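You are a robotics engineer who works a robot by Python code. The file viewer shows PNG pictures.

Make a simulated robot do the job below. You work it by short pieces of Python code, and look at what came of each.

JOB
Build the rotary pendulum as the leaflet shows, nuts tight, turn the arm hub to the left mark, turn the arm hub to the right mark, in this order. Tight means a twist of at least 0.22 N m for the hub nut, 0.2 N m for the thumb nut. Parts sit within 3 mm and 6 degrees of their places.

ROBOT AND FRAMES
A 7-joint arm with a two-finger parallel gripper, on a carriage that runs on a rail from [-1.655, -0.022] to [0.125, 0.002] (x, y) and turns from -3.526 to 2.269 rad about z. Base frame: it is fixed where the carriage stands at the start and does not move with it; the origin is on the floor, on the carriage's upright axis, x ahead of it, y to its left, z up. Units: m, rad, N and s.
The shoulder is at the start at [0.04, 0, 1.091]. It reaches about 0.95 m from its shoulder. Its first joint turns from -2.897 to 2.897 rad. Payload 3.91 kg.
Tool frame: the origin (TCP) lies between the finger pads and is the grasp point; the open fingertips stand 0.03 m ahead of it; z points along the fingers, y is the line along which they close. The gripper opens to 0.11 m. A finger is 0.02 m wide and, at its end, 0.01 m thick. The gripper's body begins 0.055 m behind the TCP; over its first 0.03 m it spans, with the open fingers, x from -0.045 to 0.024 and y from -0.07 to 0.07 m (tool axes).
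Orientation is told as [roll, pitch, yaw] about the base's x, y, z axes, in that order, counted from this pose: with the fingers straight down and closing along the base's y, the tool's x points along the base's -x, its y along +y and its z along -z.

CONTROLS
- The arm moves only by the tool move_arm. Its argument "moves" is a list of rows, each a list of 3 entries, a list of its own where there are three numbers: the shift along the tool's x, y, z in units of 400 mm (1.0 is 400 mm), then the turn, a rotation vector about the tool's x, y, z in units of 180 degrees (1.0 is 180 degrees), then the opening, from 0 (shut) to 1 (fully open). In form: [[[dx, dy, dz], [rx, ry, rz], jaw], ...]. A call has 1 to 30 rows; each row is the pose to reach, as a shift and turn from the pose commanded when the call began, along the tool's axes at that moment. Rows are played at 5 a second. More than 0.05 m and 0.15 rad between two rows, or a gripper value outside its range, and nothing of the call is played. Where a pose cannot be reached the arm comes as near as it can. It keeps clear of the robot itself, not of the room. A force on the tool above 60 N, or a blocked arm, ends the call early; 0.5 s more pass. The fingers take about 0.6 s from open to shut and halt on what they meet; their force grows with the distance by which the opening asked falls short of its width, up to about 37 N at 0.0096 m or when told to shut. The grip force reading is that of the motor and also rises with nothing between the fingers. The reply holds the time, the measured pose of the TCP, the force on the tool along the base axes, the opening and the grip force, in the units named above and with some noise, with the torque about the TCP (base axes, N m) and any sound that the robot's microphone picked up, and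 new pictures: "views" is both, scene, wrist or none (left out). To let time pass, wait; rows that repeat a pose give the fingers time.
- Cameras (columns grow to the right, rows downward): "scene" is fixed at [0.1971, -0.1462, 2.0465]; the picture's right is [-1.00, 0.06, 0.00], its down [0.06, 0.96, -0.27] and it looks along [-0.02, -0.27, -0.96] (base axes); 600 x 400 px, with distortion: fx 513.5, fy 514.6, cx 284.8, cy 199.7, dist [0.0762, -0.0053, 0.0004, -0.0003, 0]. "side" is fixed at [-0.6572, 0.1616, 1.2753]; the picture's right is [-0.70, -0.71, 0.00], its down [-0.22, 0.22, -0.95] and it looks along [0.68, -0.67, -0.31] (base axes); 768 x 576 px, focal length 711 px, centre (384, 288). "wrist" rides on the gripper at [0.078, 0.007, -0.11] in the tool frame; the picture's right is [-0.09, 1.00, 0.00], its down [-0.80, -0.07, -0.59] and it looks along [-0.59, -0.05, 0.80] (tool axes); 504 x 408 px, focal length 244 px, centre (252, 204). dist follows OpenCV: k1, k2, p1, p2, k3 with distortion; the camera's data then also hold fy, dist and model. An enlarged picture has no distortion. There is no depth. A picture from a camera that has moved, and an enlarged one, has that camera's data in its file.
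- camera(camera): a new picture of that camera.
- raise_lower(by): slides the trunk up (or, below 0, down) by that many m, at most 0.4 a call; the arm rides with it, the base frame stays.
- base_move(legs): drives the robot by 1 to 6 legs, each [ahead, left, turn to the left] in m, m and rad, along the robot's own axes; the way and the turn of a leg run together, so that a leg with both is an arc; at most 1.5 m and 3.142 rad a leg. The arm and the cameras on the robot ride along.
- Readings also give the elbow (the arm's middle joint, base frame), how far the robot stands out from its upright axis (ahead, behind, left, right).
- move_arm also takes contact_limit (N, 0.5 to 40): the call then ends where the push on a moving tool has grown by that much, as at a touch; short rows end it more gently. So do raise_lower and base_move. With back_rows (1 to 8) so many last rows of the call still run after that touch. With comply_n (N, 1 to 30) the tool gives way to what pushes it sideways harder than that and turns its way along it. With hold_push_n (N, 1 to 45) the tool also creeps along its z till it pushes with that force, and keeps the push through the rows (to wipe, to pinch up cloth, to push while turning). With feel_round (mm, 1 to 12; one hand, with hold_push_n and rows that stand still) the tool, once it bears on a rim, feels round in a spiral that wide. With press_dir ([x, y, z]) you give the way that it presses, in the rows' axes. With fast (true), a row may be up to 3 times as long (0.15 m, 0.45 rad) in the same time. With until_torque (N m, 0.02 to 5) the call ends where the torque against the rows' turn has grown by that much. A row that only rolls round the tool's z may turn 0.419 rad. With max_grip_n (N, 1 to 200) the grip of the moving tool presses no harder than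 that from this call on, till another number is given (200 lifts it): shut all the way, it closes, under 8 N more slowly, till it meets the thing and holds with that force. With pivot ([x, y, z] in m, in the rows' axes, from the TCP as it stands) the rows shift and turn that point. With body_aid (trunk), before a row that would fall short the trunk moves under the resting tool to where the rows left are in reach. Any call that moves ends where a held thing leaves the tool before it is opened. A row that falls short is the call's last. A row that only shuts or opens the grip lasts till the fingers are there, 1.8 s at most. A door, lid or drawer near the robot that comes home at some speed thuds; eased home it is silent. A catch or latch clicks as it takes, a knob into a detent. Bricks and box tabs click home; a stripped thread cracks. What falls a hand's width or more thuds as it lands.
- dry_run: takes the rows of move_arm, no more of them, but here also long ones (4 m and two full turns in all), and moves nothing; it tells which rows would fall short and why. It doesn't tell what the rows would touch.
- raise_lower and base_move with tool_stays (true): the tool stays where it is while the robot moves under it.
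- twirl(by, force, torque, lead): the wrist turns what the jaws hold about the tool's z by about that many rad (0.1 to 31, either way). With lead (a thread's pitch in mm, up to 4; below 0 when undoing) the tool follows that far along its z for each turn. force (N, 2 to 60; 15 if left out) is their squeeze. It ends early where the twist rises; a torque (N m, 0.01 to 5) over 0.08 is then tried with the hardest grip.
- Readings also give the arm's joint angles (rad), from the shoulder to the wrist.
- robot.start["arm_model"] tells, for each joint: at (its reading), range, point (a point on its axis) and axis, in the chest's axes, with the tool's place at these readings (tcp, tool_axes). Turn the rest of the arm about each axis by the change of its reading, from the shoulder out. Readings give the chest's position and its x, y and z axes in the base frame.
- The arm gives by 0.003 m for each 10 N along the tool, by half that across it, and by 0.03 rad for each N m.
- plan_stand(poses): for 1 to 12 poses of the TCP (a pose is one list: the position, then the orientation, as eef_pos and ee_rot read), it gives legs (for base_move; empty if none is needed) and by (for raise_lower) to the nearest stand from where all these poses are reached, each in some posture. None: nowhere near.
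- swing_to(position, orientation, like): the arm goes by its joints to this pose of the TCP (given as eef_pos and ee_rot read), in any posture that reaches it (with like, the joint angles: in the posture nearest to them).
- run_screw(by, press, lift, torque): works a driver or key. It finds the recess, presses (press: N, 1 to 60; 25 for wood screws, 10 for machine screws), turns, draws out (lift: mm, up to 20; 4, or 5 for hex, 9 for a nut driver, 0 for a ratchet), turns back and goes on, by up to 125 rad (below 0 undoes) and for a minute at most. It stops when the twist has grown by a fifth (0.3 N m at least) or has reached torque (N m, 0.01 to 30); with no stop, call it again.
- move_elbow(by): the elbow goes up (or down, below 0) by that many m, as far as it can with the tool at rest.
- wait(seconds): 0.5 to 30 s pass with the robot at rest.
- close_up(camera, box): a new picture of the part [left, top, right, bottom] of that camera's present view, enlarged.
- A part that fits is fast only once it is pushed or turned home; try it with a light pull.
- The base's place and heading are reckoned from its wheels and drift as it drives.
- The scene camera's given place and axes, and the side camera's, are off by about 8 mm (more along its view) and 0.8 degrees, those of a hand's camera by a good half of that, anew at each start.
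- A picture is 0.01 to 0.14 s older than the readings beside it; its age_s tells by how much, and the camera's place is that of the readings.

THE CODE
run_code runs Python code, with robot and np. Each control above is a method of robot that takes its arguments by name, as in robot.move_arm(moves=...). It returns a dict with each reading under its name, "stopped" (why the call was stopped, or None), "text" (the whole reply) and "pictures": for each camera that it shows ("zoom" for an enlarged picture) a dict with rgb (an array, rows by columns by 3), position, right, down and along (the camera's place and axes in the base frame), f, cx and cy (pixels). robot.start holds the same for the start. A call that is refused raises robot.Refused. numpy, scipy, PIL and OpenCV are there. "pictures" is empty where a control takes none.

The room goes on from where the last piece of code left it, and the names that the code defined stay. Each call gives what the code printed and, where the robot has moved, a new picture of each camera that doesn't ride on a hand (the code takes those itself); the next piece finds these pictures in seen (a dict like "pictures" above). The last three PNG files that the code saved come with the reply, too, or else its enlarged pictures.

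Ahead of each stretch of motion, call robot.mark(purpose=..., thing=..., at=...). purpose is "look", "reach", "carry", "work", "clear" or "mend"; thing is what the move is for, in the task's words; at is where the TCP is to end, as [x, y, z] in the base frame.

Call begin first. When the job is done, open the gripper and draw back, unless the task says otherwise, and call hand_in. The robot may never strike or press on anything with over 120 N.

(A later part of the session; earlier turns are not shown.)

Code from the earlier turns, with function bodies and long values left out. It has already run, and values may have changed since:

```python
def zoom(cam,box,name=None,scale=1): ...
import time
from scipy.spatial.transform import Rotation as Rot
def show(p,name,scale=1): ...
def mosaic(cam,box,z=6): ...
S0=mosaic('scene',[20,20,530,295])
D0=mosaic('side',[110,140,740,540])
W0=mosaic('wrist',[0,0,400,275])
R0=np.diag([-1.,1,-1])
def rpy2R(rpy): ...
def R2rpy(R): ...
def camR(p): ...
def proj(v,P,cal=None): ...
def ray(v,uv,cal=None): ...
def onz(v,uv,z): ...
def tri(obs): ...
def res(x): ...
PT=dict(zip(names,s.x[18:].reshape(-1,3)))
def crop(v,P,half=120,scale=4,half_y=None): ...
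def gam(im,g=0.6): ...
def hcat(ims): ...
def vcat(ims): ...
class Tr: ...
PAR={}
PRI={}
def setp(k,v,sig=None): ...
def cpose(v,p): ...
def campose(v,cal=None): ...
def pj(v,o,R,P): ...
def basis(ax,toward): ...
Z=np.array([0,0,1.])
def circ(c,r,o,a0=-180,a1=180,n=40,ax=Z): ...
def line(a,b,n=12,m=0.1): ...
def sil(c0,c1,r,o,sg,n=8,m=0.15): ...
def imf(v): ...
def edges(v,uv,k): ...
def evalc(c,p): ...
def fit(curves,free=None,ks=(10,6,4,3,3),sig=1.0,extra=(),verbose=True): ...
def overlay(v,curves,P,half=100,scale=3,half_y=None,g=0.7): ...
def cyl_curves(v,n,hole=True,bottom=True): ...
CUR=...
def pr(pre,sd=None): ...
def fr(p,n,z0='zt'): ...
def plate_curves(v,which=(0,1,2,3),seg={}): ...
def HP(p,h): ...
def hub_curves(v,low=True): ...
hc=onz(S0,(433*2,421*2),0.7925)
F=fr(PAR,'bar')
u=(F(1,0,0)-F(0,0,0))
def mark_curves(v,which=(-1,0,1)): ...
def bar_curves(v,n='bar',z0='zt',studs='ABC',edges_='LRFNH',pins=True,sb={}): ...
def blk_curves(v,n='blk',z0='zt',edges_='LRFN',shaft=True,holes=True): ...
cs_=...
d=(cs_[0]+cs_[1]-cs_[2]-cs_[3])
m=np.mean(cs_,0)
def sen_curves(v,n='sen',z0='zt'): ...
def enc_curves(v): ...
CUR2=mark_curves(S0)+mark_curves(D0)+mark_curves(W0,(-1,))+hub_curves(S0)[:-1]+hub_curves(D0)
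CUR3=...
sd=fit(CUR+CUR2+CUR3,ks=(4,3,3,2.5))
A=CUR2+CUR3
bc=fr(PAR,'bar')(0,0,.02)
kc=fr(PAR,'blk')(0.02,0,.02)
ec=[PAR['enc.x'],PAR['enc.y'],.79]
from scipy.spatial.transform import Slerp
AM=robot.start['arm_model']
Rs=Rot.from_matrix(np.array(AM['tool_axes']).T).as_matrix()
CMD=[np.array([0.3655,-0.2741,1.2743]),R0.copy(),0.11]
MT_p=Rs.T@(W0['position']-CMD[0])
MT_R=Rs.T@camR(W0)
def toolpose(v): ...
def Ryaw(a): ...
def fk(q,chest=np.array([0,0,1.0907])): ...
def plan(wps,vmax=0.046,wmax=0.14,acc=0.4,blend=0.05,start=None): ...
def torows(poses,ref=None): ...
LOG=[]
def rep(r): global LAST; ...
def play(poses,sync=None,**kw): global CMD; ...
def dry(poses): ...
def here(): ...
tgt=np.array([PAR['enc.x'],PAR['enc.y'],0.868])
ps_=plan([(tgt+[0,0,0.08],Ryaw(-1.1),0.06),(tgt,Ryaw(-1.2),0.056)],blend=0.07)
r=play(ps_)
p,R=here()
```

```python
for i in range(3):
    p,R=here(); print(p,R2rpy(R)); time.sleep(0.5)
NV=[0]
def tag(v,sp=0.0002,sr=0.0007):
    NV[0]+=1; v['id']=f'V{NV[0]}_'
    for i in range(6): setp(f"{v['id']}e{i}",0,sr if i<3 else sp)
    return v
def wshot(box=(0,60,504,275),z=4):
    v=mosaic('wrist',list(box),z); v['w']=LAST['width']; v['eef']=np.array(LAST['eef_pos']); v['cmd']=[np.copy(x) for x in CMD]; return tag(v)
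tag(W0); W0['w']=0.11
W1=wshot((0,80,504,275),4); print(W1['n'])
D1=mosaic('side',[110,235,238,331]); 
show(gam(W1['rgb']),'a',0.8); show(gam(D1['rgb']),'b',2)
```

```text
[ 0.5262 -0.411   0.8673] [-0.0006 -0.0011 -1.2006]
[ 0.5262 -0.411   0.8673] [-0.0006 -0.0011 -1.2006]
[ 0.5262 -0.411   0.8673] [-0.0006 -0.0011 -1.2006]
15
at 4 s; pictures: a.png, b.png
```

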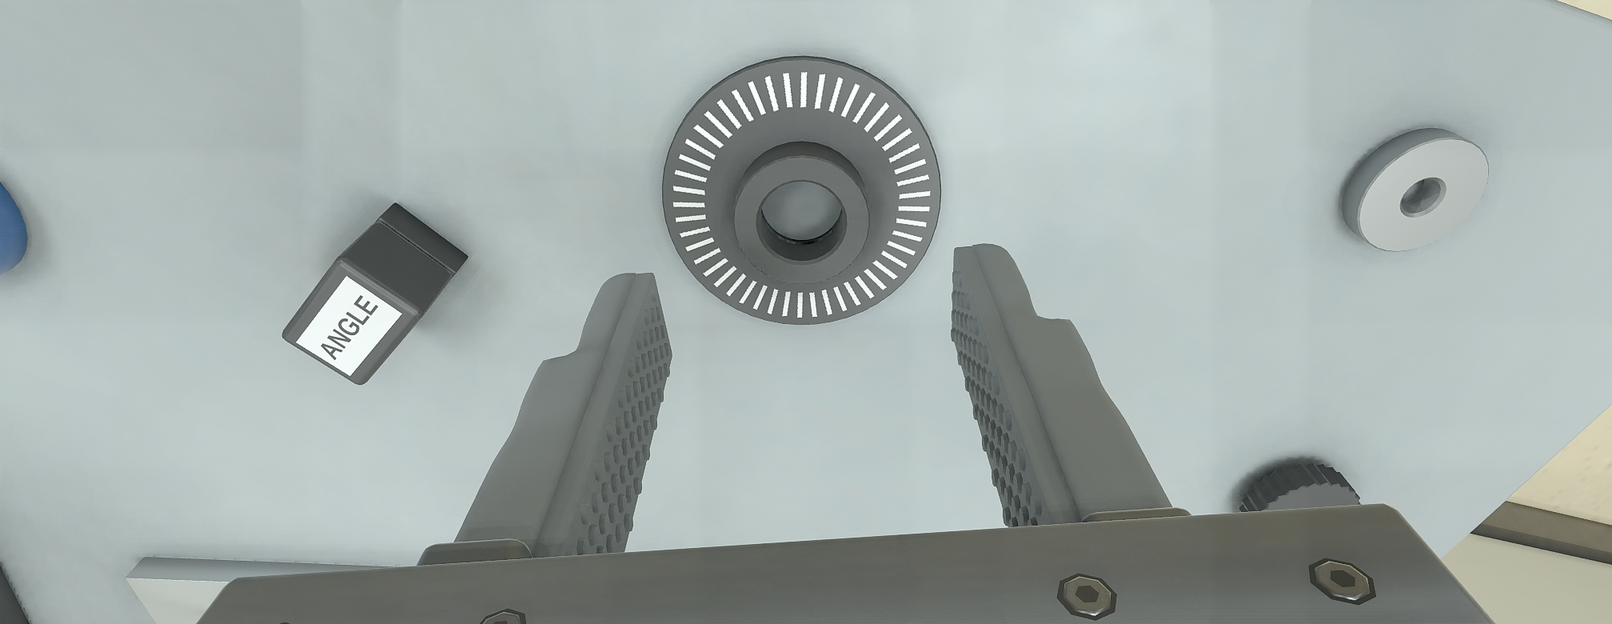

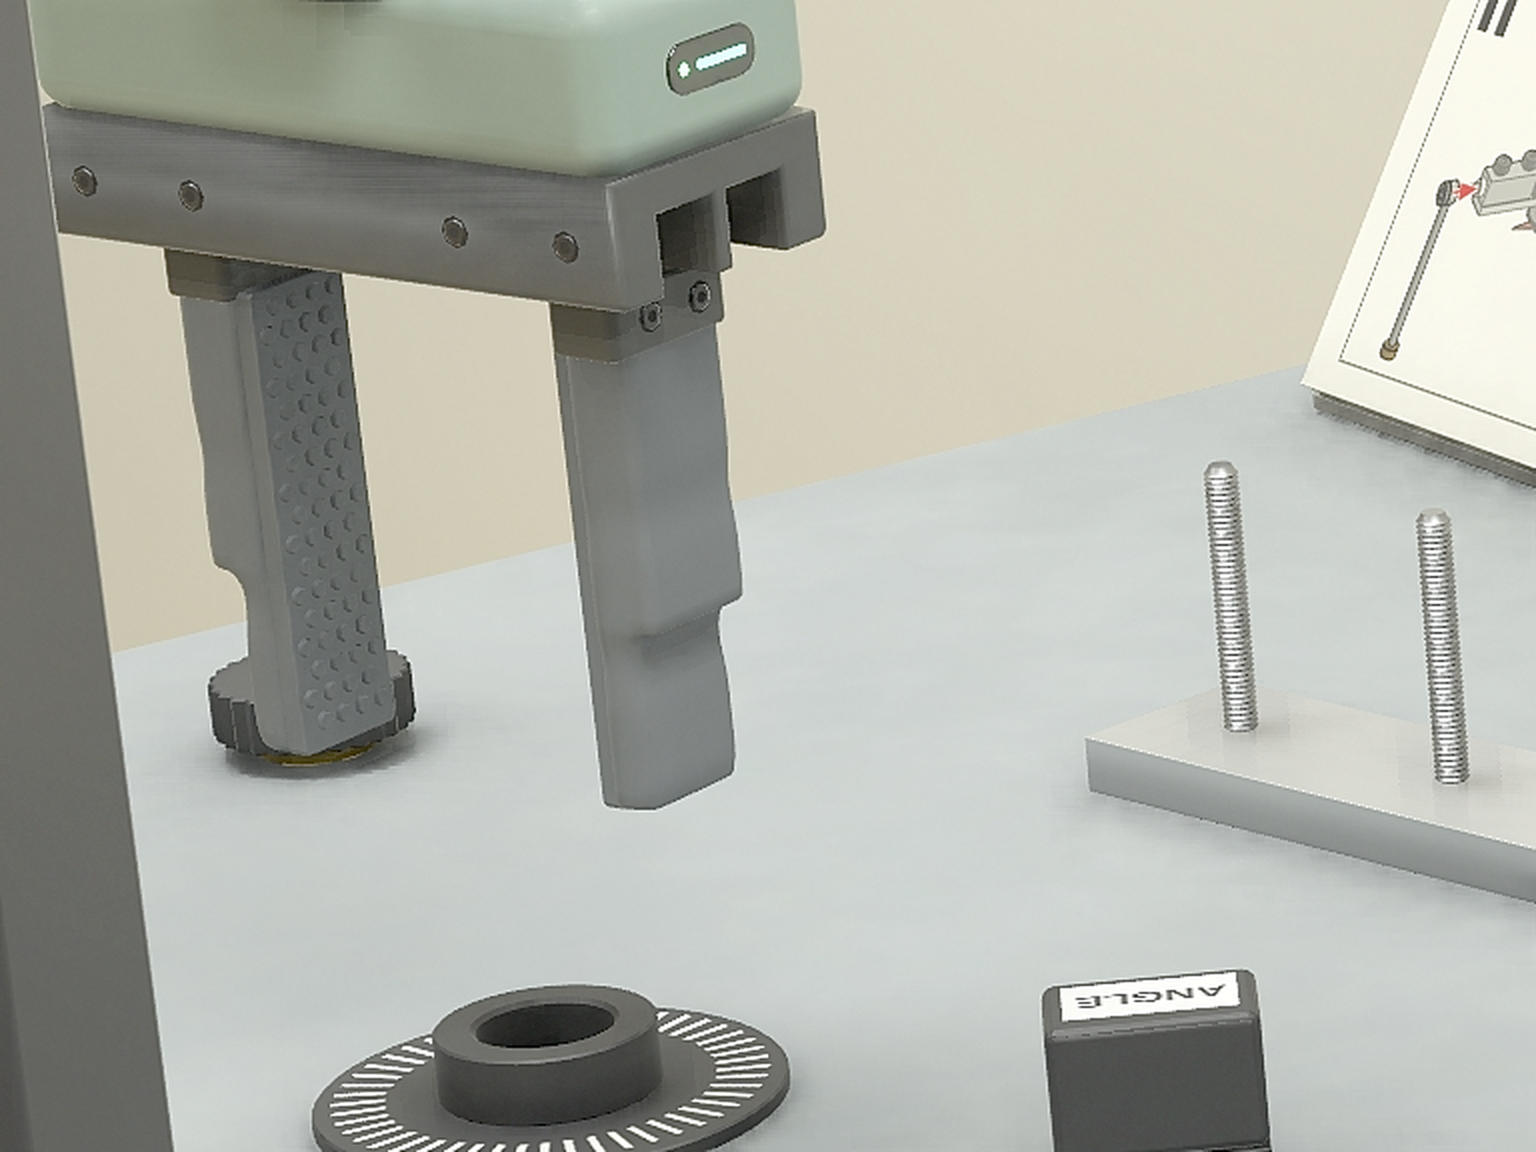

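```python
def toolp(v,p):
    if '_T' not in v: v['_T']=toolpose(v)
    pt,Rt=v['_T']; e=np.array([p[f"{v['id']}e{i}"] for i in range(6)]); Re=Rot.from_rotvec(e[:3]).as_matrix(); o=np.array(v['position'])
    return o+e[3:]+Re@(pt-o),Re@Rt
setp('G.fx',.0098,.0004); setp('G.fz',.030,.0005); setp('G.dy',0.0,.0007); setp('G.cx',0,.0004); setp('G.cy',0,.0004); setp('G.th',.01,.001)
def fing_curves(v,wv,spec):
    """spec: list of (side, kind)"""
    cs=[]
    def Q(p,s,x,t,z):
        pt,Rt=toolp(wv,p); return pt+Rt@np.array([p['G.cx']+x*p['G.fx'],p['G.cy']+s*(wv['w']/2+p['G.dy']+t),p['G.fz']-z])
    for s,k in spec:
        if k=='tip': cs.append((v,lambda p,o,s=s:line(Q(p,s,1,0,0),Q(p,s,-1,0,0),10,.15)))
        if k=='ftip': cs.append((v,lambda p,o,s=s:line(Q(p,s,1,0.0005,0),Q(p,s,1,.005,0),6,.15)))
        if k=='front': cs.append((v,lambda p,o,s=s:line(Q(p,s,1,0,0.003),Q(p,s,1,0,.06),24,.02)))
        if k=='back': cs.append((v,lambda p,o,s=s:line(Q(p,s,-1,0,0.002),Q(p,s,-1,0,.035 if v['cam']=='wrist' else .06),24,.02),0.6))
    return cs
CW1=enc_curves(W1)+sen_curves(W1)+cyl_curves(W1,'wash')
CF=fing_curves(W1,W1,[(s,k) for s in (1,-1) for k in ('tip','ftip','back')])+fing_curves(W0,W0,[(s,k) for s in (1,-1) for k in ('tip','ftip','back')])+fing_curves(D1,W1,[(-1,'front'),(-1,'ftip'),(1,'back'),(1,'ftip'),(1,'front')])
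pt=toolpose(W1)[0]
show(vcat([overlay(W1,CW1+CF,pt,800,1,300),hcat([overlay(D1,CF,pt,180,2.5),overlay(W0,CF,toolpose(W0)[0]+[0,-.055,-.02],200,2)])]),'a')
```

```text
at 4 s; pictures: a.png
```

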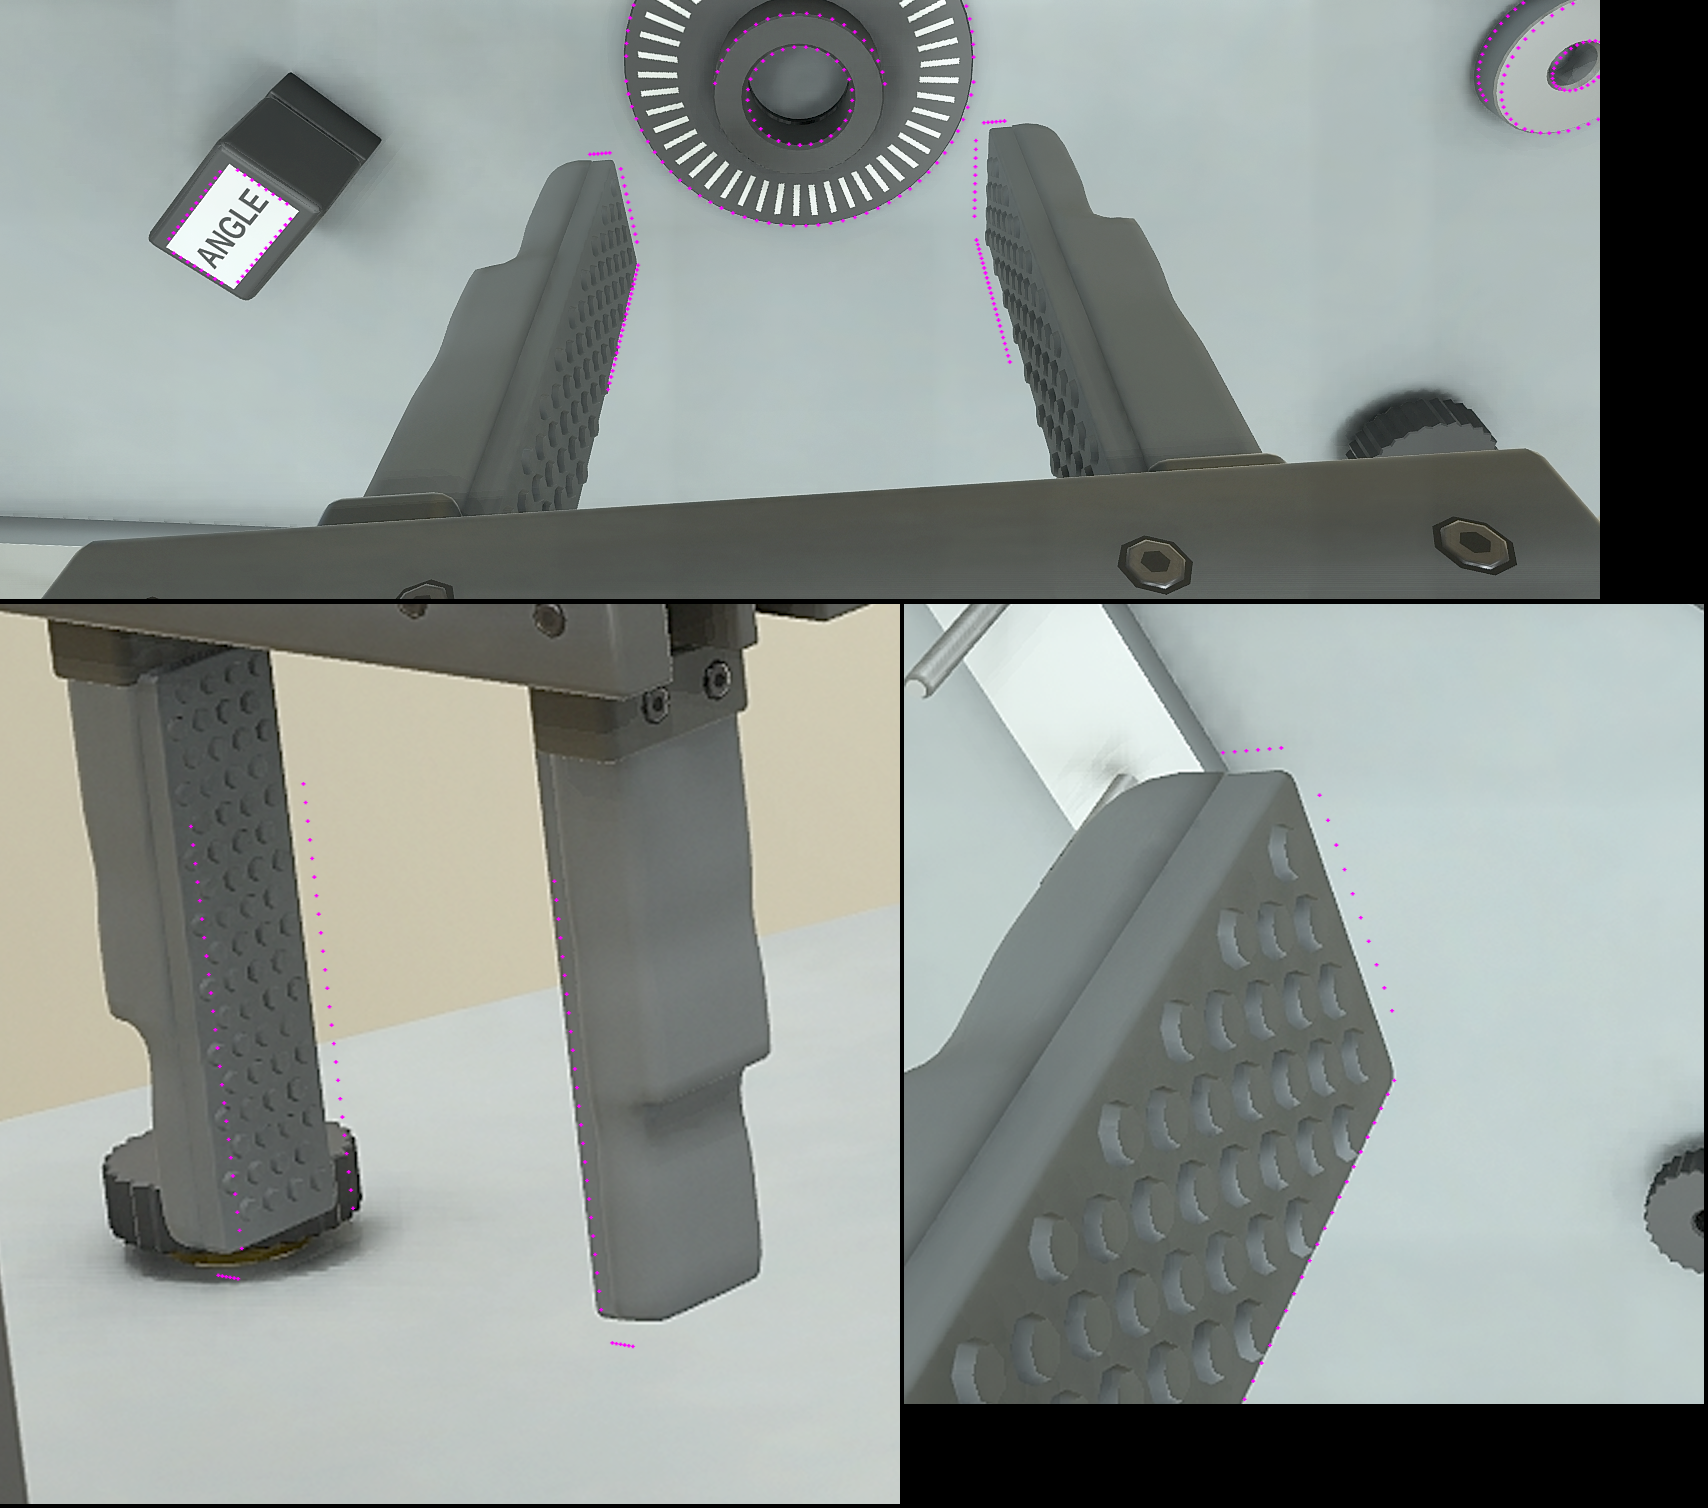

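```python
setp('G.fz',.029,.002); PAR['G.fz']=.027; setp('G.dy',.001,.001); setp('G.fx',.0098,.0006)
W0['ks']=1
sd=fit(CF,free=lambda k:k.startswith('G.'),ks=(12,10,8,6)); pr('G.')
ALL=CUR+CUR2+CUR3+CW1+CF
sd=fit(ALL,ks=(10,8,6,4,3,3))
for k in ('G.','st.','enc.','E.','zt','scene','side','wrist','V1_','V2_'): pr(k,sd)
show(vcat([overlay(W1,CW1+CF,pt+[0,0,-.03],800,1,300),hcat([overlay(D1,CF,pt,180,2.5),overlay(W0,CF,toolpose(W0)[0]+[0,-.055,-.02],200,2)])]),'a')
```

```text
n 244 median |r| 1.11
G. {'fx': 9.72, 'fz': 26.87, 'dy': 0.48, 'cx': 0.58, 'cy': 0.79, 'th': 10.0}
n 4881 median |r| 0.24
G. {'fx': (9.76, 0.06), 'fz': (28.7, 1.53), 'dy': (0.94, 0.08), 'cx': (0.12, 0.34), 'cy': (0.19, 0.33), 'th': 10.0}
st. {'x': (192.86, 0.39), 'y': (-627.31, 0.52), 'a': (1584.92, 1.44), 'z': (956.92, 1.55), 'hp': 79.5}
enc. {'x': (525.87, 0.41), 'y': (-413.44, 0.39)}
E. {'r': (35.96, 0.13), 't': (2.36, 0.39), 'rb': (16.81, 0.09), 'h': (13.15, 0.29), 'rh': (10.38, 0.11)}
zt {'': (780.99, 1.57)}
scene {'0': (-11.23, 1.05), '1': (9.67, 0.84), '2': (8.9, 0.98), '3': (1.52, 1.01), '4': (0.65, 1.42), '5': (1.36, 1.76)}
side {'0': (-7.26, 0.61), '1': (3.17, 1.06), '2': (2.81, 0.55), '3': (2.8, 1.42), '4': (-0.92, 1.61), '5': (-4.99, 1.29)}
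wrist {'0': (3.84, 1.1), '1': (2.88, 1.06), '2': (2.38, 0.57), '3': (-0.2, 0.4), '4': (0.2, 0.97), '5': (1.34, 1.26)}
V1_ {'e0': (0.07, 0.62), 'e1': (0.25, 0.66), 'e2': (0.3, 0.6), 'e3': (-0.04, 0.19), 'e4': (-0.0, 0.19), 'e5': (0.0, 0.2)}
V2_ {'e0': (-0.15, 0.64), 'e1': (-0.12, 0.65), 'e2': (-0.27, 0.6), 'e3': (0.05, 0.19), 'e4': (0.0, 0.19), 'e5': (-0.0, 0.2)}
at 4 s; pictures: a.png
```

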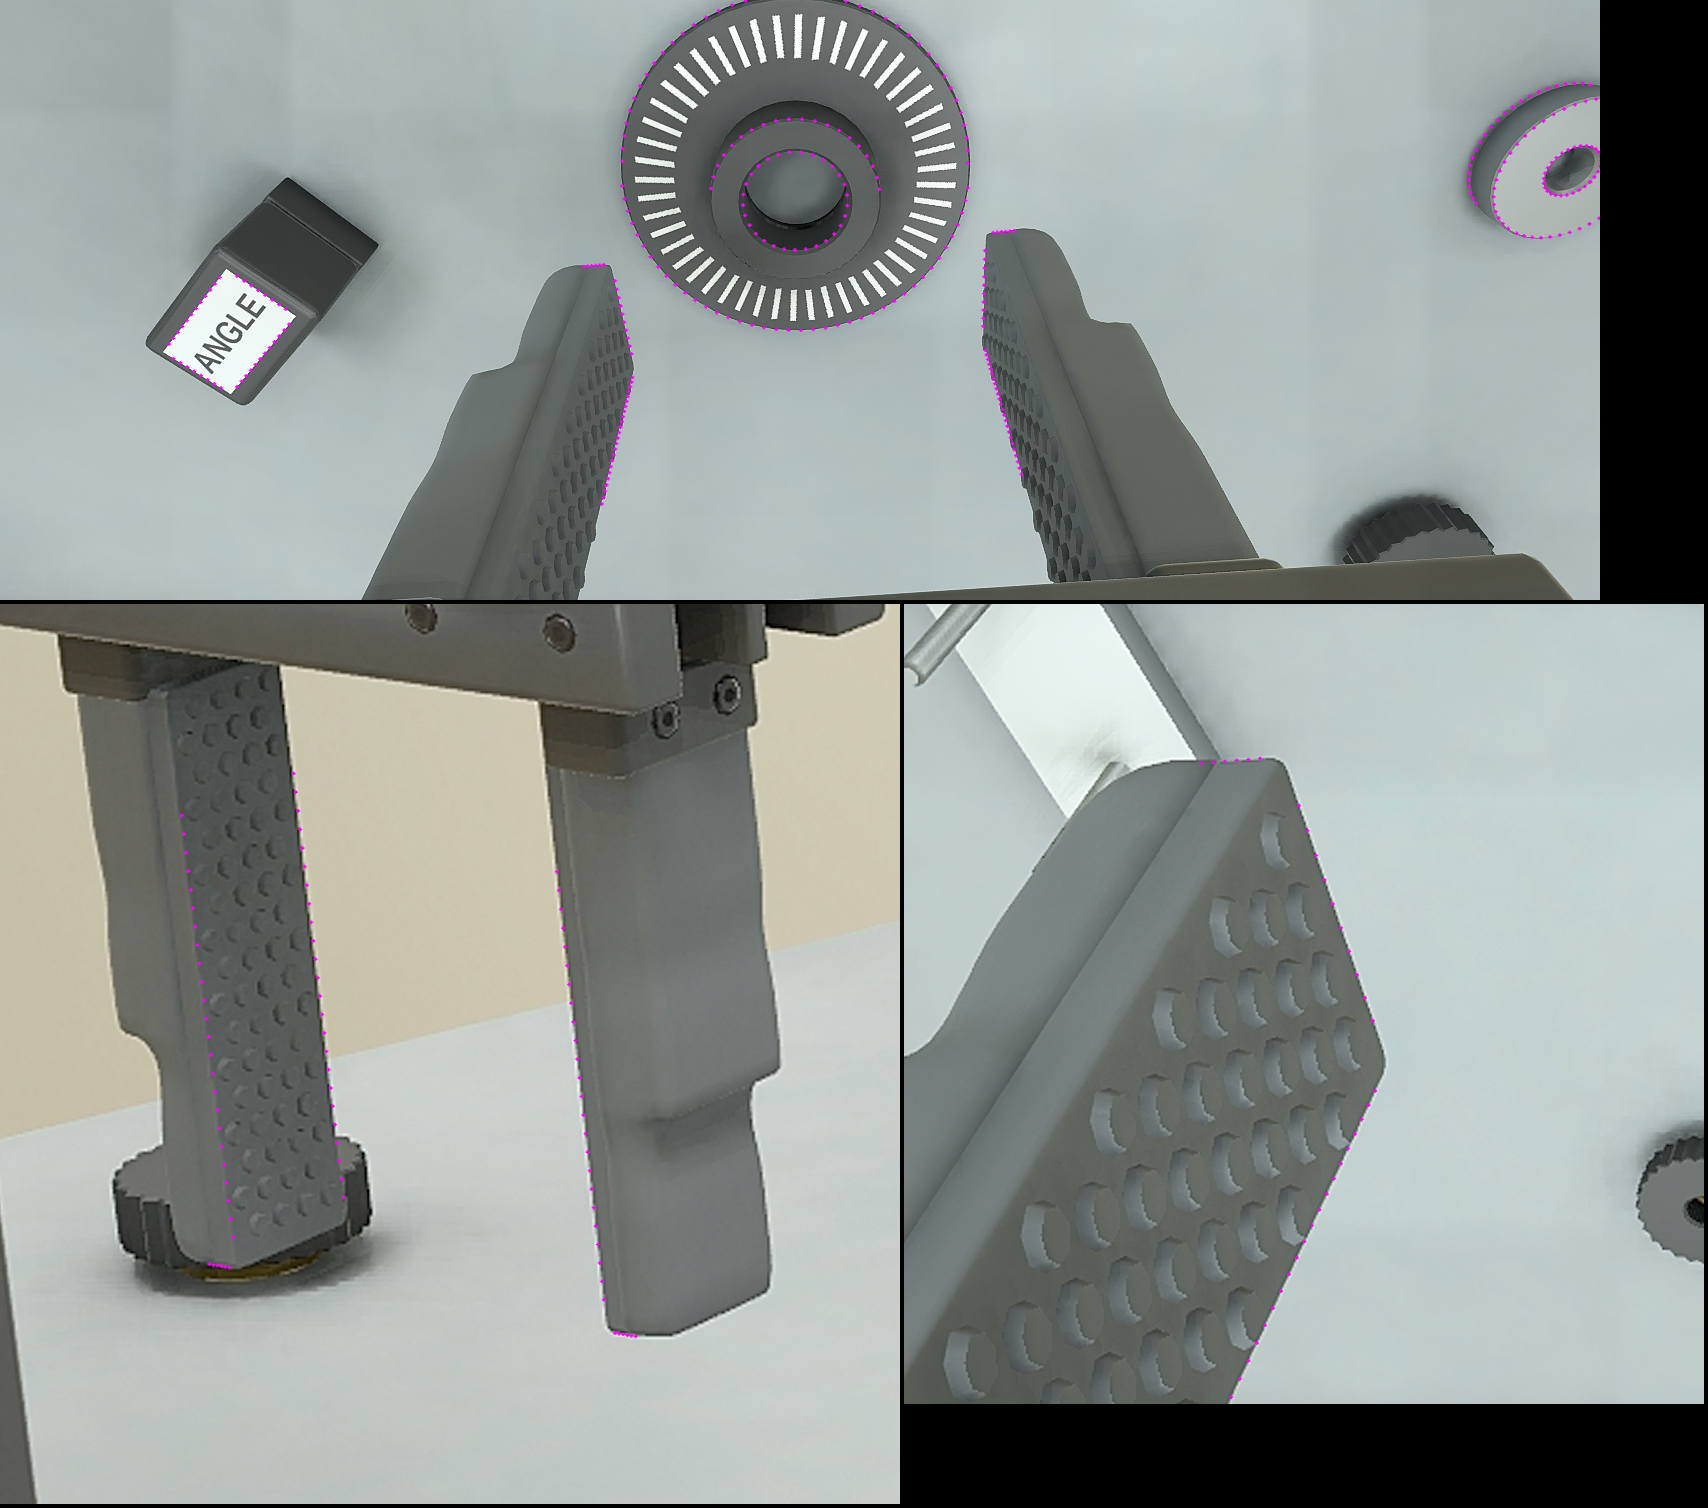

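```python
PRI['G.fz']=(.030,.0001)
sd=fit(ALL,ks=(4,3,3))
for k in ('G.','st.','enc.','zt'): pr(k,sd)
def err():
    p,R=here(); return p-CMD[0],Rot.from_matrix(R@CMD[1].T).as_rotvec()
def hold(n,w=None,at=None):
    a=at or CMD; return [(np.array(a[0]),a[1],a[2] if w is None else w)]*n
e,_=err(); print(e)
g=np.array([PAR['enc.x'],PAR['enc.y'],PAR['zt']+0.035])-e
robot.mark(purpose='reach',thing='encoder disc',at=list(g))
ps_=plan([(g,CMD[1],0.048)],vmax=0.02); ps_+=hold(2,0.0,ps_[-1])
r=play(ps_); print(err())
W2=wshot((150,110,360,260),4)
show(gam(W2['rgb']),'a',1)
```

```text
n 4880 median |r| 0.25
G. {'fx': (9.76, 0.06), 'fz': (30.0, 0.1), 'dy': (0.95, 0.08), 'cx': (0.13, 0.34), 'cy': (0.18, 0.33), 'th': 10.0}
st. {'x': (192.83, 0.39), 'y': (-627.34, 0.52), 'a': (1585.03, 1.44), 'z': (955.63, 0.3), 'hp': 79.5}
enc. {'x': (525.86, 0.41), 'y': (-413.43, 0.39)}
zt {'': (779.68, 0.37)}
[-0.0003  0.0017 -0.0007]
t=5.8 stop=None pos=[ 0.526  -0.4145  0.8163] rpy=[-0.002, 0.0, -1.203] F=[0.1, -0.4, 0.5] T=[-0.02, 0.02, -0.01] w=0.0323 g=37.5 q=[0.693, 1.068, -0.021, 1.262, 0.023, 0.813, 0.483] chest=1.0903
   off cmd mm [-0.2  0.6  0.9] mrad [-0.7  1.9 -3. ]
   >> mean force: [-0.27, -0.37, 0.06]
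   >> joints allow a turn about the tool's z of: [2.967, -4.014]
(array([-0.0013, -0.    ,  0.0003]), array([-0.0021, -0.0001, -0.0006]))
at 6 s; pictures: scene, side, a.png
```

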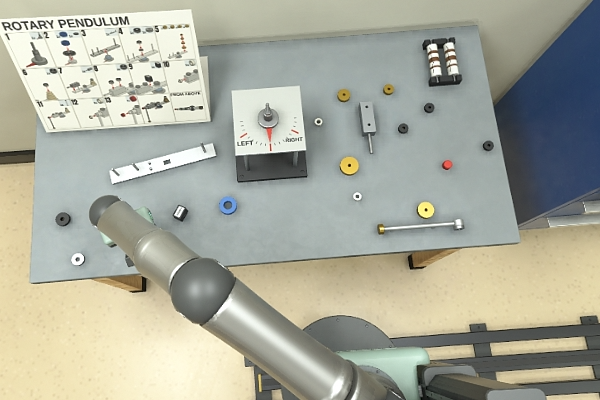

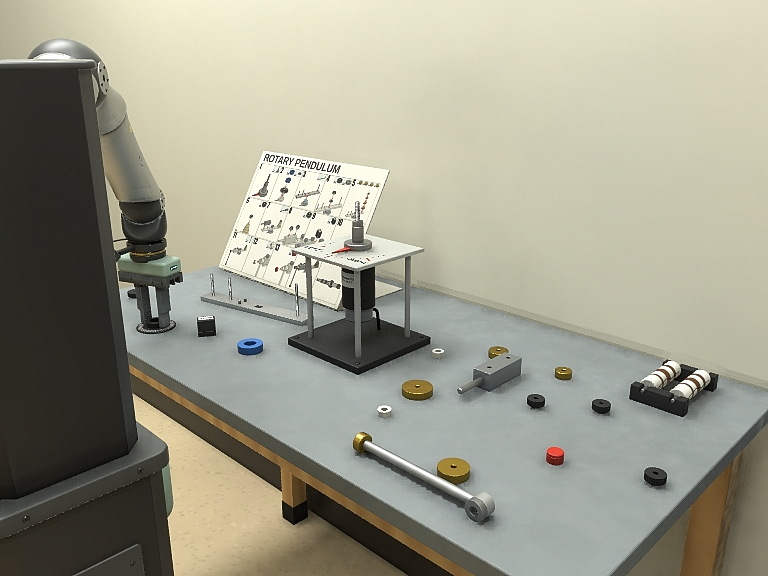

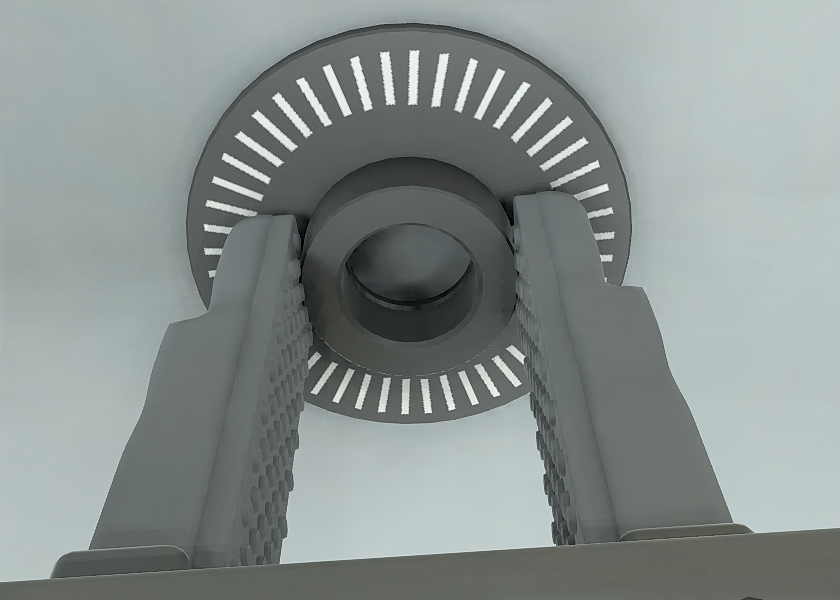

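```python
YP=-np.pi/2+0.014; RP=Ryaw(YP)
pg,Rg=toolpose(W2)
hub=np.array([PAR['st.x'],PAR['st.y'],0])
tgt=hub+[0,0,PAR['st.z']+0.081+0.008+0.036]
ps_=plan([(CMD[0]+[0,0,0.10],CMD[1],0),(np.array([0.33,-0.52,1.10]),Ryaw(-1.45),0,0.12),(tgt+[0,0,0.03],RP,0,0.03),(tgt,RP,0)],blend=0.07)
dry(ps_)
robot.mark(purpose='carry',thing='encoder disc',at=list(hub+[0,0,PAR['st.z']+0.012+0.036]))
r=play(ps_); print(err())
W3=wshot((130,80,380,275),4)
D3=mosaic('side',[295,160,423,256])
show(gam(W3['rgb']),'a',1); show(gam(D3['rgb']),'b',1.5)
```

```text
15 rows: every row is in reach
t=9.2 stop=None pos=[ 0.1926 -0.6278  1.0804] rpy=[0.003, 0.001, -1.555] F=[0.6, -0.5, 0.3] T=[0.0, 0.03, -0.02] w=0.0323 g=36.8 q=[1.25, 0.761, -0.159, 1.077, 0.117, 1.312, 0.161] chest=1.0907
   off cmd mm [-0.2 -0.5 -0.2] mrad [ 1.  -3.   1.8]
   >> joints allow a turn about the tool's z of: [3.142, -3.491]
(array([ 0.0008, -0.0016, -0.002 ]), array([ 0.0047, -0.0043,  0.0027]))
at 9 s; pictures: scene, side, a.png, b.png
```

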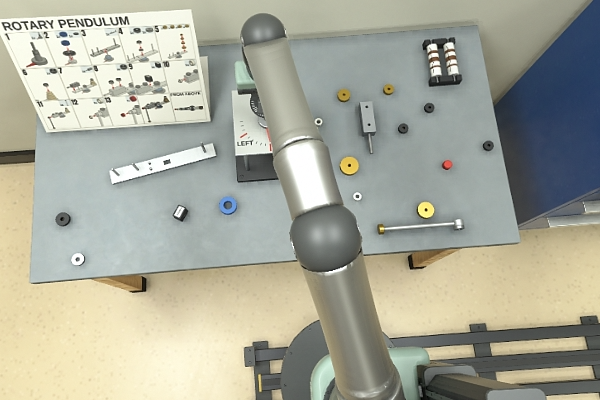

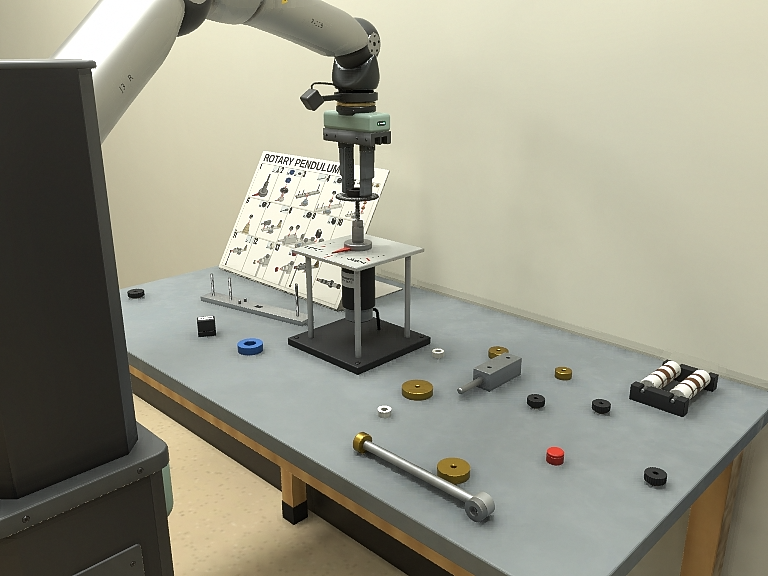

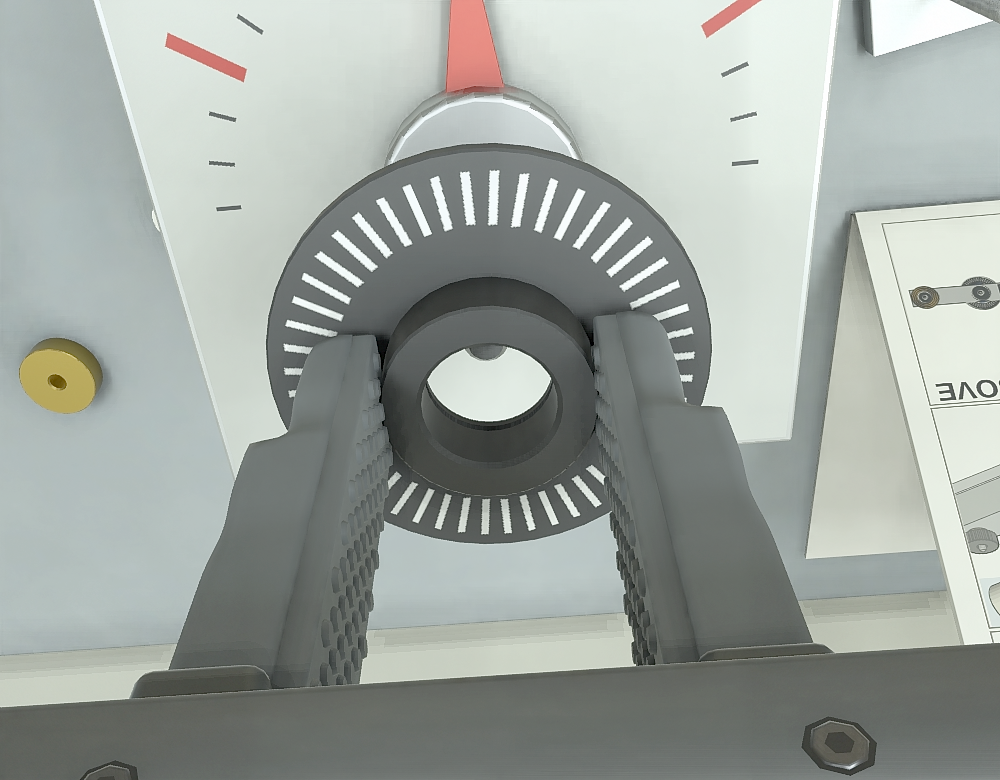

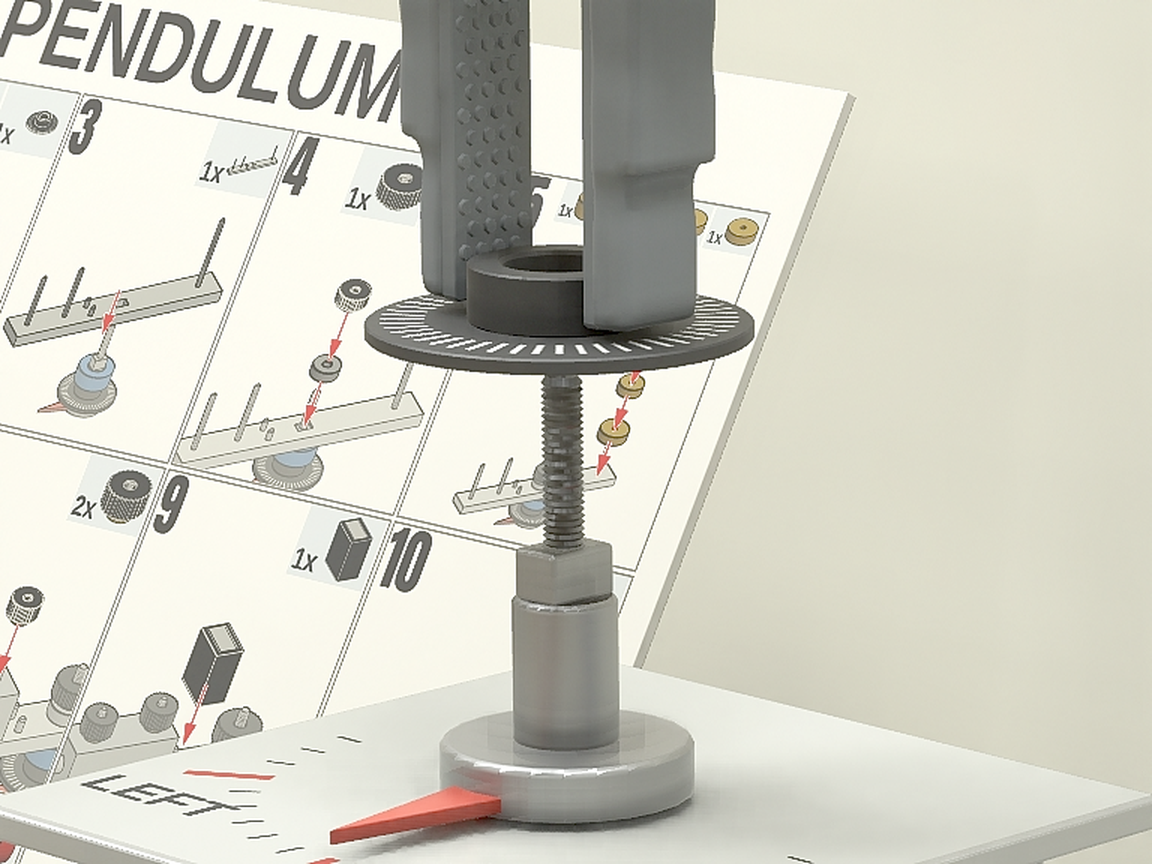

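```python
def loosen(v,sp=0.001,sr=0.003):
    for i in range(6): PRI[f"{v['id']}e{i}"]=(0.,sr if i<3 else sp)
for v in (W0,W1,W2,W3): loosen(v)
def held_init(n,wv,Pw,Rw=np.eye(3),sp=0.001,sr=0.01,sz=None):
    """part frame (origin at its bottom centre) in tool axes, from where it lay when gripped"""
    pt,Rt=toolp(wv,PAR); q=Rt.T@(np.asarray(Pw)-pt); HR[n]=Rt.T@Rw
    for i in range(3): setp(f'{n}.t{i}',q[i],sz if (i==2 and sz) else sp); setp(f'{n}.r{i}',0,sr)
HR={}
def heldf(n,wv,p):
    pt,Rt=toolp(wv,p); o=pt+Rt@np.array([p[f'{n}.t{i}'] for i in range(3)]); R=Rt@Rot.from_rotvec([p[f'{n}.r{i}'] for i in range(3)]).as_matrix()@HR[n]
    return o,R
def hcirc(v,wv,n,h,r,a0,a1,N=20,w=1):
    def f(p,o):
        c,R=heldf(n,wv,p); return circ(c+R[:,2]*(p[h] if isinstance(h,str) else h),p[r] if isinstance(r,str) else r,o,a0,a1,N,R[:,2])
    return (v,f,w)
def hsil(v,wv,n,h0,h1,r,s,w=1):
    def f(p,o):
        c,R=heldf(n,wv,p); g=lambda h:(p[h] if isinstance(h,str) else h); return sil(c+R[:,2]*g(h0),c+R[:,2]*g(h1),g(r),o,s)
    return (v,f,w)
held_init('Henc',W2,[PAR['enc.x'],PAR['enc.y'],PAR['zt']])
setp('E.rh2',.0117); setp('E.h',.014); setp('E.t',.003)
def henc_w(v): return [hcirc(v,v,'Henc',0,'E.r',-70,70,40),hcirc(v,v,'Henc','E.t','E.r',162,198,12),hcirc(v,v,'Henc','E.h','E.rh2',-180,180,40),hcirc(v,v,'Henc','E.h','E.rb',-60,60,20),hcirc(v,v,'Henc','E.t','E.rb',-50,50,20)]
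CH=henc_w(W2)+henc_w(W3)+[hcirc(D3,W3,'Henc',0,'E.r',-88,88,40),hcirc(D3,W3,'Henc','E.t','E.r',92,128,10),hcirc(D3,W3,'Henc','E.t','E.r',-92,-128,10),hsil(D3,W3,'Henc','E.t','E.h','E.rb',-1),hcirc(D3,W3,'Henc','E.t','E.rb',-80,10,10)]
def tick_curves(v,angs):
    cs=[]
    for m in angs:
        def G(p,r,w,m=m):
            a=p['st.a']+np.radians(m); return np.array([p['st.x']+r*np.cos(a)-w*np.sin(a),p['st.y']+r*np.sin(a)+w*np.cos(a),p['st.z']])
        for s in (1,-1): cs.append((v,lambda p,o,G=G,s=s:line(G(p,p['tk.r0'],s*p['tk.w']),G(p,p['tk.r1'],s*p['tk.w']),4,.2),1))
    return cs
CW3=mark_curves(W3,(1,-1))+cyl_curves(W3,'w3')+fing_curves(D3,W3,[(-1,'front'),(1,'back')])
sd=fit(CH+CW3,free=lambda k:k.startswith(('Henc',W3['id'],'E.rh2')),ks=(12,10,8,5,4))
sd=fit(ALL+CH+CW3,ks=(5,4,3,3))
for k in ('G.','st.','E.','zt','Henc','wrist','V1_','V2_','V3_','V4_'): pr(k,sd)
for v in (W1,W2,W3): print('fit-cmd',(toolp(v,PAR)[0]-v['cmd'][0])*1e3,'fit-eef',(toolp(v,PAR)[0]-v['eef'])*1e3,'fit-cam',(toolp(v,PAR)[0]-toolpose(v)[0])*1e3)
c,R=heldf('Henc',W3,PAR); print((c-HP(PAR,0))*1e3,R[:,2])
show(hcat([overlay(W3,CH+CW3,c,480,1,400),overlay(D3,CH+CW3,c,160,2.5)]),'a')
```

```text
n 522 median |r| 0.55
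n 5404 median |r| 0.24
G. {'fx': (9.75, 0.06), 'fz': (30.0, 0.1), 'dy': (0.96, 0.08), 'cx': (0.24, 0.35), 'cy': (0.2, 0.35), 'th': 10.0}
st. {'x': (193.03, 0.78), 'y': (-628.32, 0.8), 'a': (1585.98, 1.7), 'z': (955.3, 0.66), 'hp': 79.5}
E. {'r': (35.87, 0.09), 't': (2.92, 0.2), 'rb': (16.81, 0.06), 'h': (13.22, 0.19), 'rh': (10.43, 0.1), 'rh2': (10.5, 0.07)}
zt {'': (779.0, 0.8)}
Henc {'.t0': (0.06, 0.38), '.r0': (3.57, 3.76), '.t1': (0.19, 0.35), '.r1': (0.68, 3.29), '.t2': (35.49, 0.31), '.r2': (-0.01, 8.94)}
wrist {'0': (1.84, 1.91), '1': (2.93, 1.56), '2': (2.3, 0.6), '3': (-0.21, 0.42), '4': (-0.97, 0.41), '5': (2.22, 0.33)}
V1_ {'e0': (0.1, 1.61), 'e1': (1.56, 1.84), 'e2': (1.47, 1.53), 'e3': (-0.05, 0.75), 'e4': (-0.3, 0.77), 'e5': (0.35, 0.72)}
V2_ {'e0': (-0.42, 1.85), 'e1': (-0.49, 1.88), 'e2': (0.37, 1.64), 'e3': (0.49, 0.72), 'e4': (-0.29, 0.71), 'e5': (-0.44, 0.71)}
V3_ {'e0': (-0.02, 2.95), 'e1': (0.02, 2.96), 'e2': (-0.0, 2.97), 'e3': (0.0, 1.0), 'e4': (-0.0, 1.0), 'e5': (0.0, 1.0)}
V4_ {'e0': (-1.27, 1.98), 'e1': (1.18, 1.68), 'e2': (-0.05, 1.69), 'e3': (-0.18, 0.73), 'e4': (0.63, 0.72), 'e5': (0.1, 0.63)}
fit-cmd [ 0.2559  1.3274 -1.1162] fit-eef [-0.6462 -0.3486 -0.1162] fit-cam [ 0.5756 -0.3235 -0.4005]
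fit-cmd [-1.269  -0.0282  0.2525] fit-eef [-1.0928 -0.6133 -0.6487] fit-cam [-0.0025 -0.0023  0.0011]
fit-cmd [ 0.443  -1.1376 -1.8292] fit-eef [ 0.6735 -0.6756 -1.5982] fit-cam [-0.316   0.4926  0.2046]
[ 0.5383  0.0342 88.0126] [-0.0001 -0.0061  1.    ]
at 9 s; pictures: a.png
```

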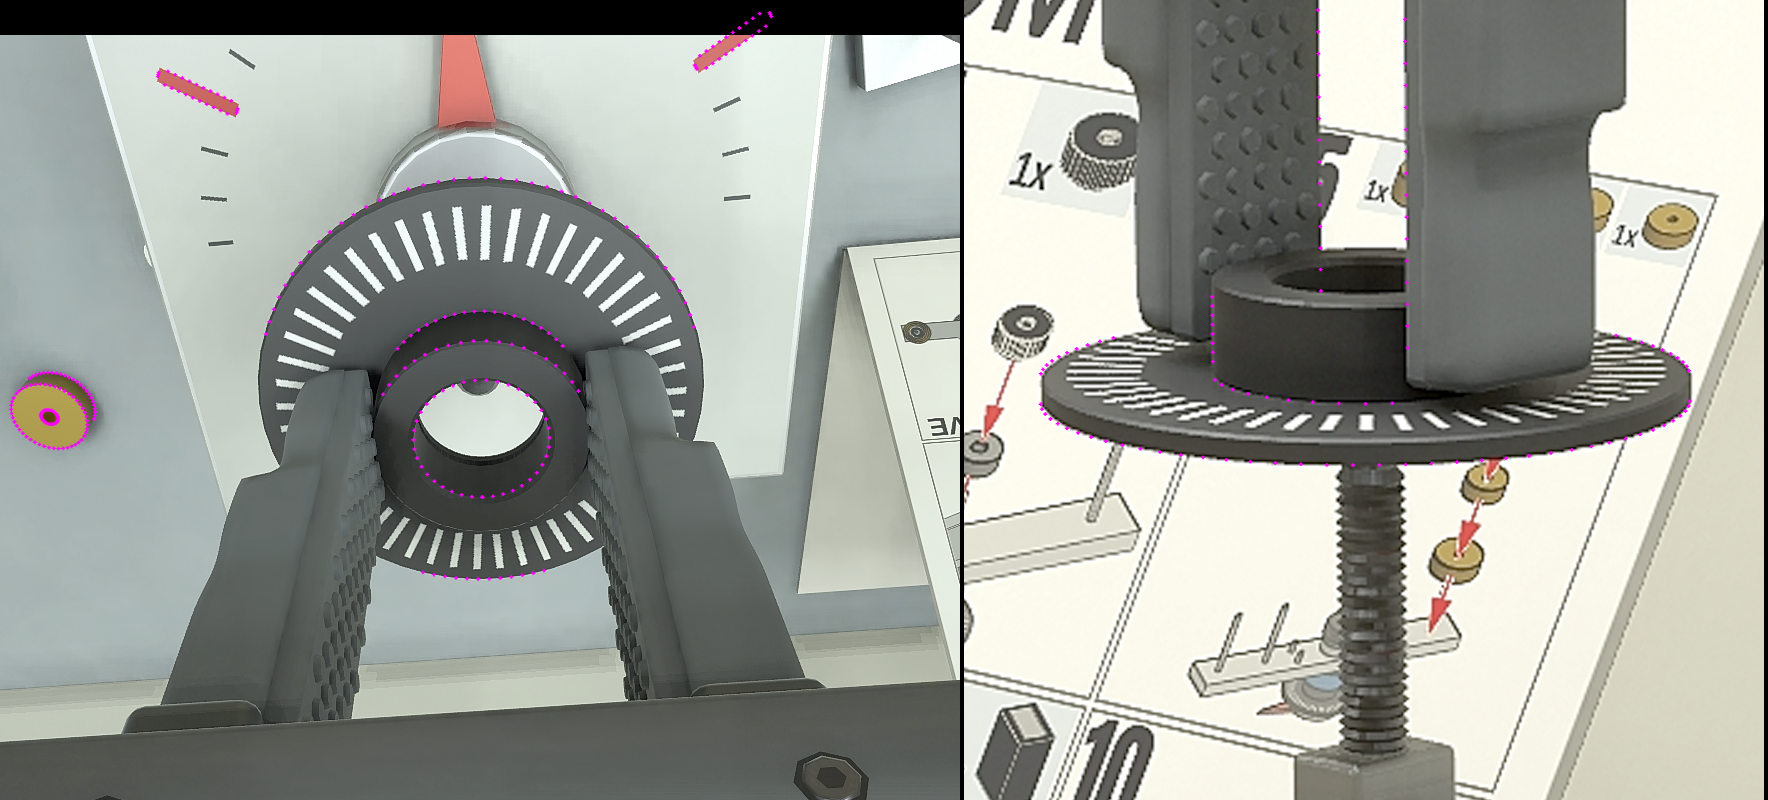

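```python
d=HP(PAR,0.012)-c
ps_=plan([(CMD[0]+[d[0],d[1],-0.02],CMD[1],0,0.005),(CMD[0]+d+[0,0,-0.001],CMD[1],0)],vmax=0.012)
r=play(ps_,contact_limit=8); print(err())
p,R=here(); q=np.array([PAR[f'Henc.t{i}'] for i in range(3)]); print((p+R@q-HP(PAR,0.012))*1e3)
show(gam(mosaic('side',[295,190,423,286])['rgb']),'b',1.5)
```

```text
t=12.9 stop=None pos=[ 0.1926 -0.6262  1.0043] rpy=[0.003, 0.001, -1.555] F=[0.0, -0.3, -0.4] T=[0.02, -0.01, 0.0] w=0.0323 g=36.8 q=[1.248, 0.822, -0.157, 1.182, 0.129, 1.15, 0.148] chest=1.0907
   off cmd mm [0.3 1.2 0.7] mrad [ 1.  -3.   1.8]
   >> joints allow a turn about the tool's z of: [3.142, -3.665]
(array([ 0.0001, -0.0011,  0.0012]), array([ 0.0026, -0.0027,  0.0013]))
[-0.3412 -0.0139  1.981 ]
at 13 s; pictures: scene, side, b.png
```

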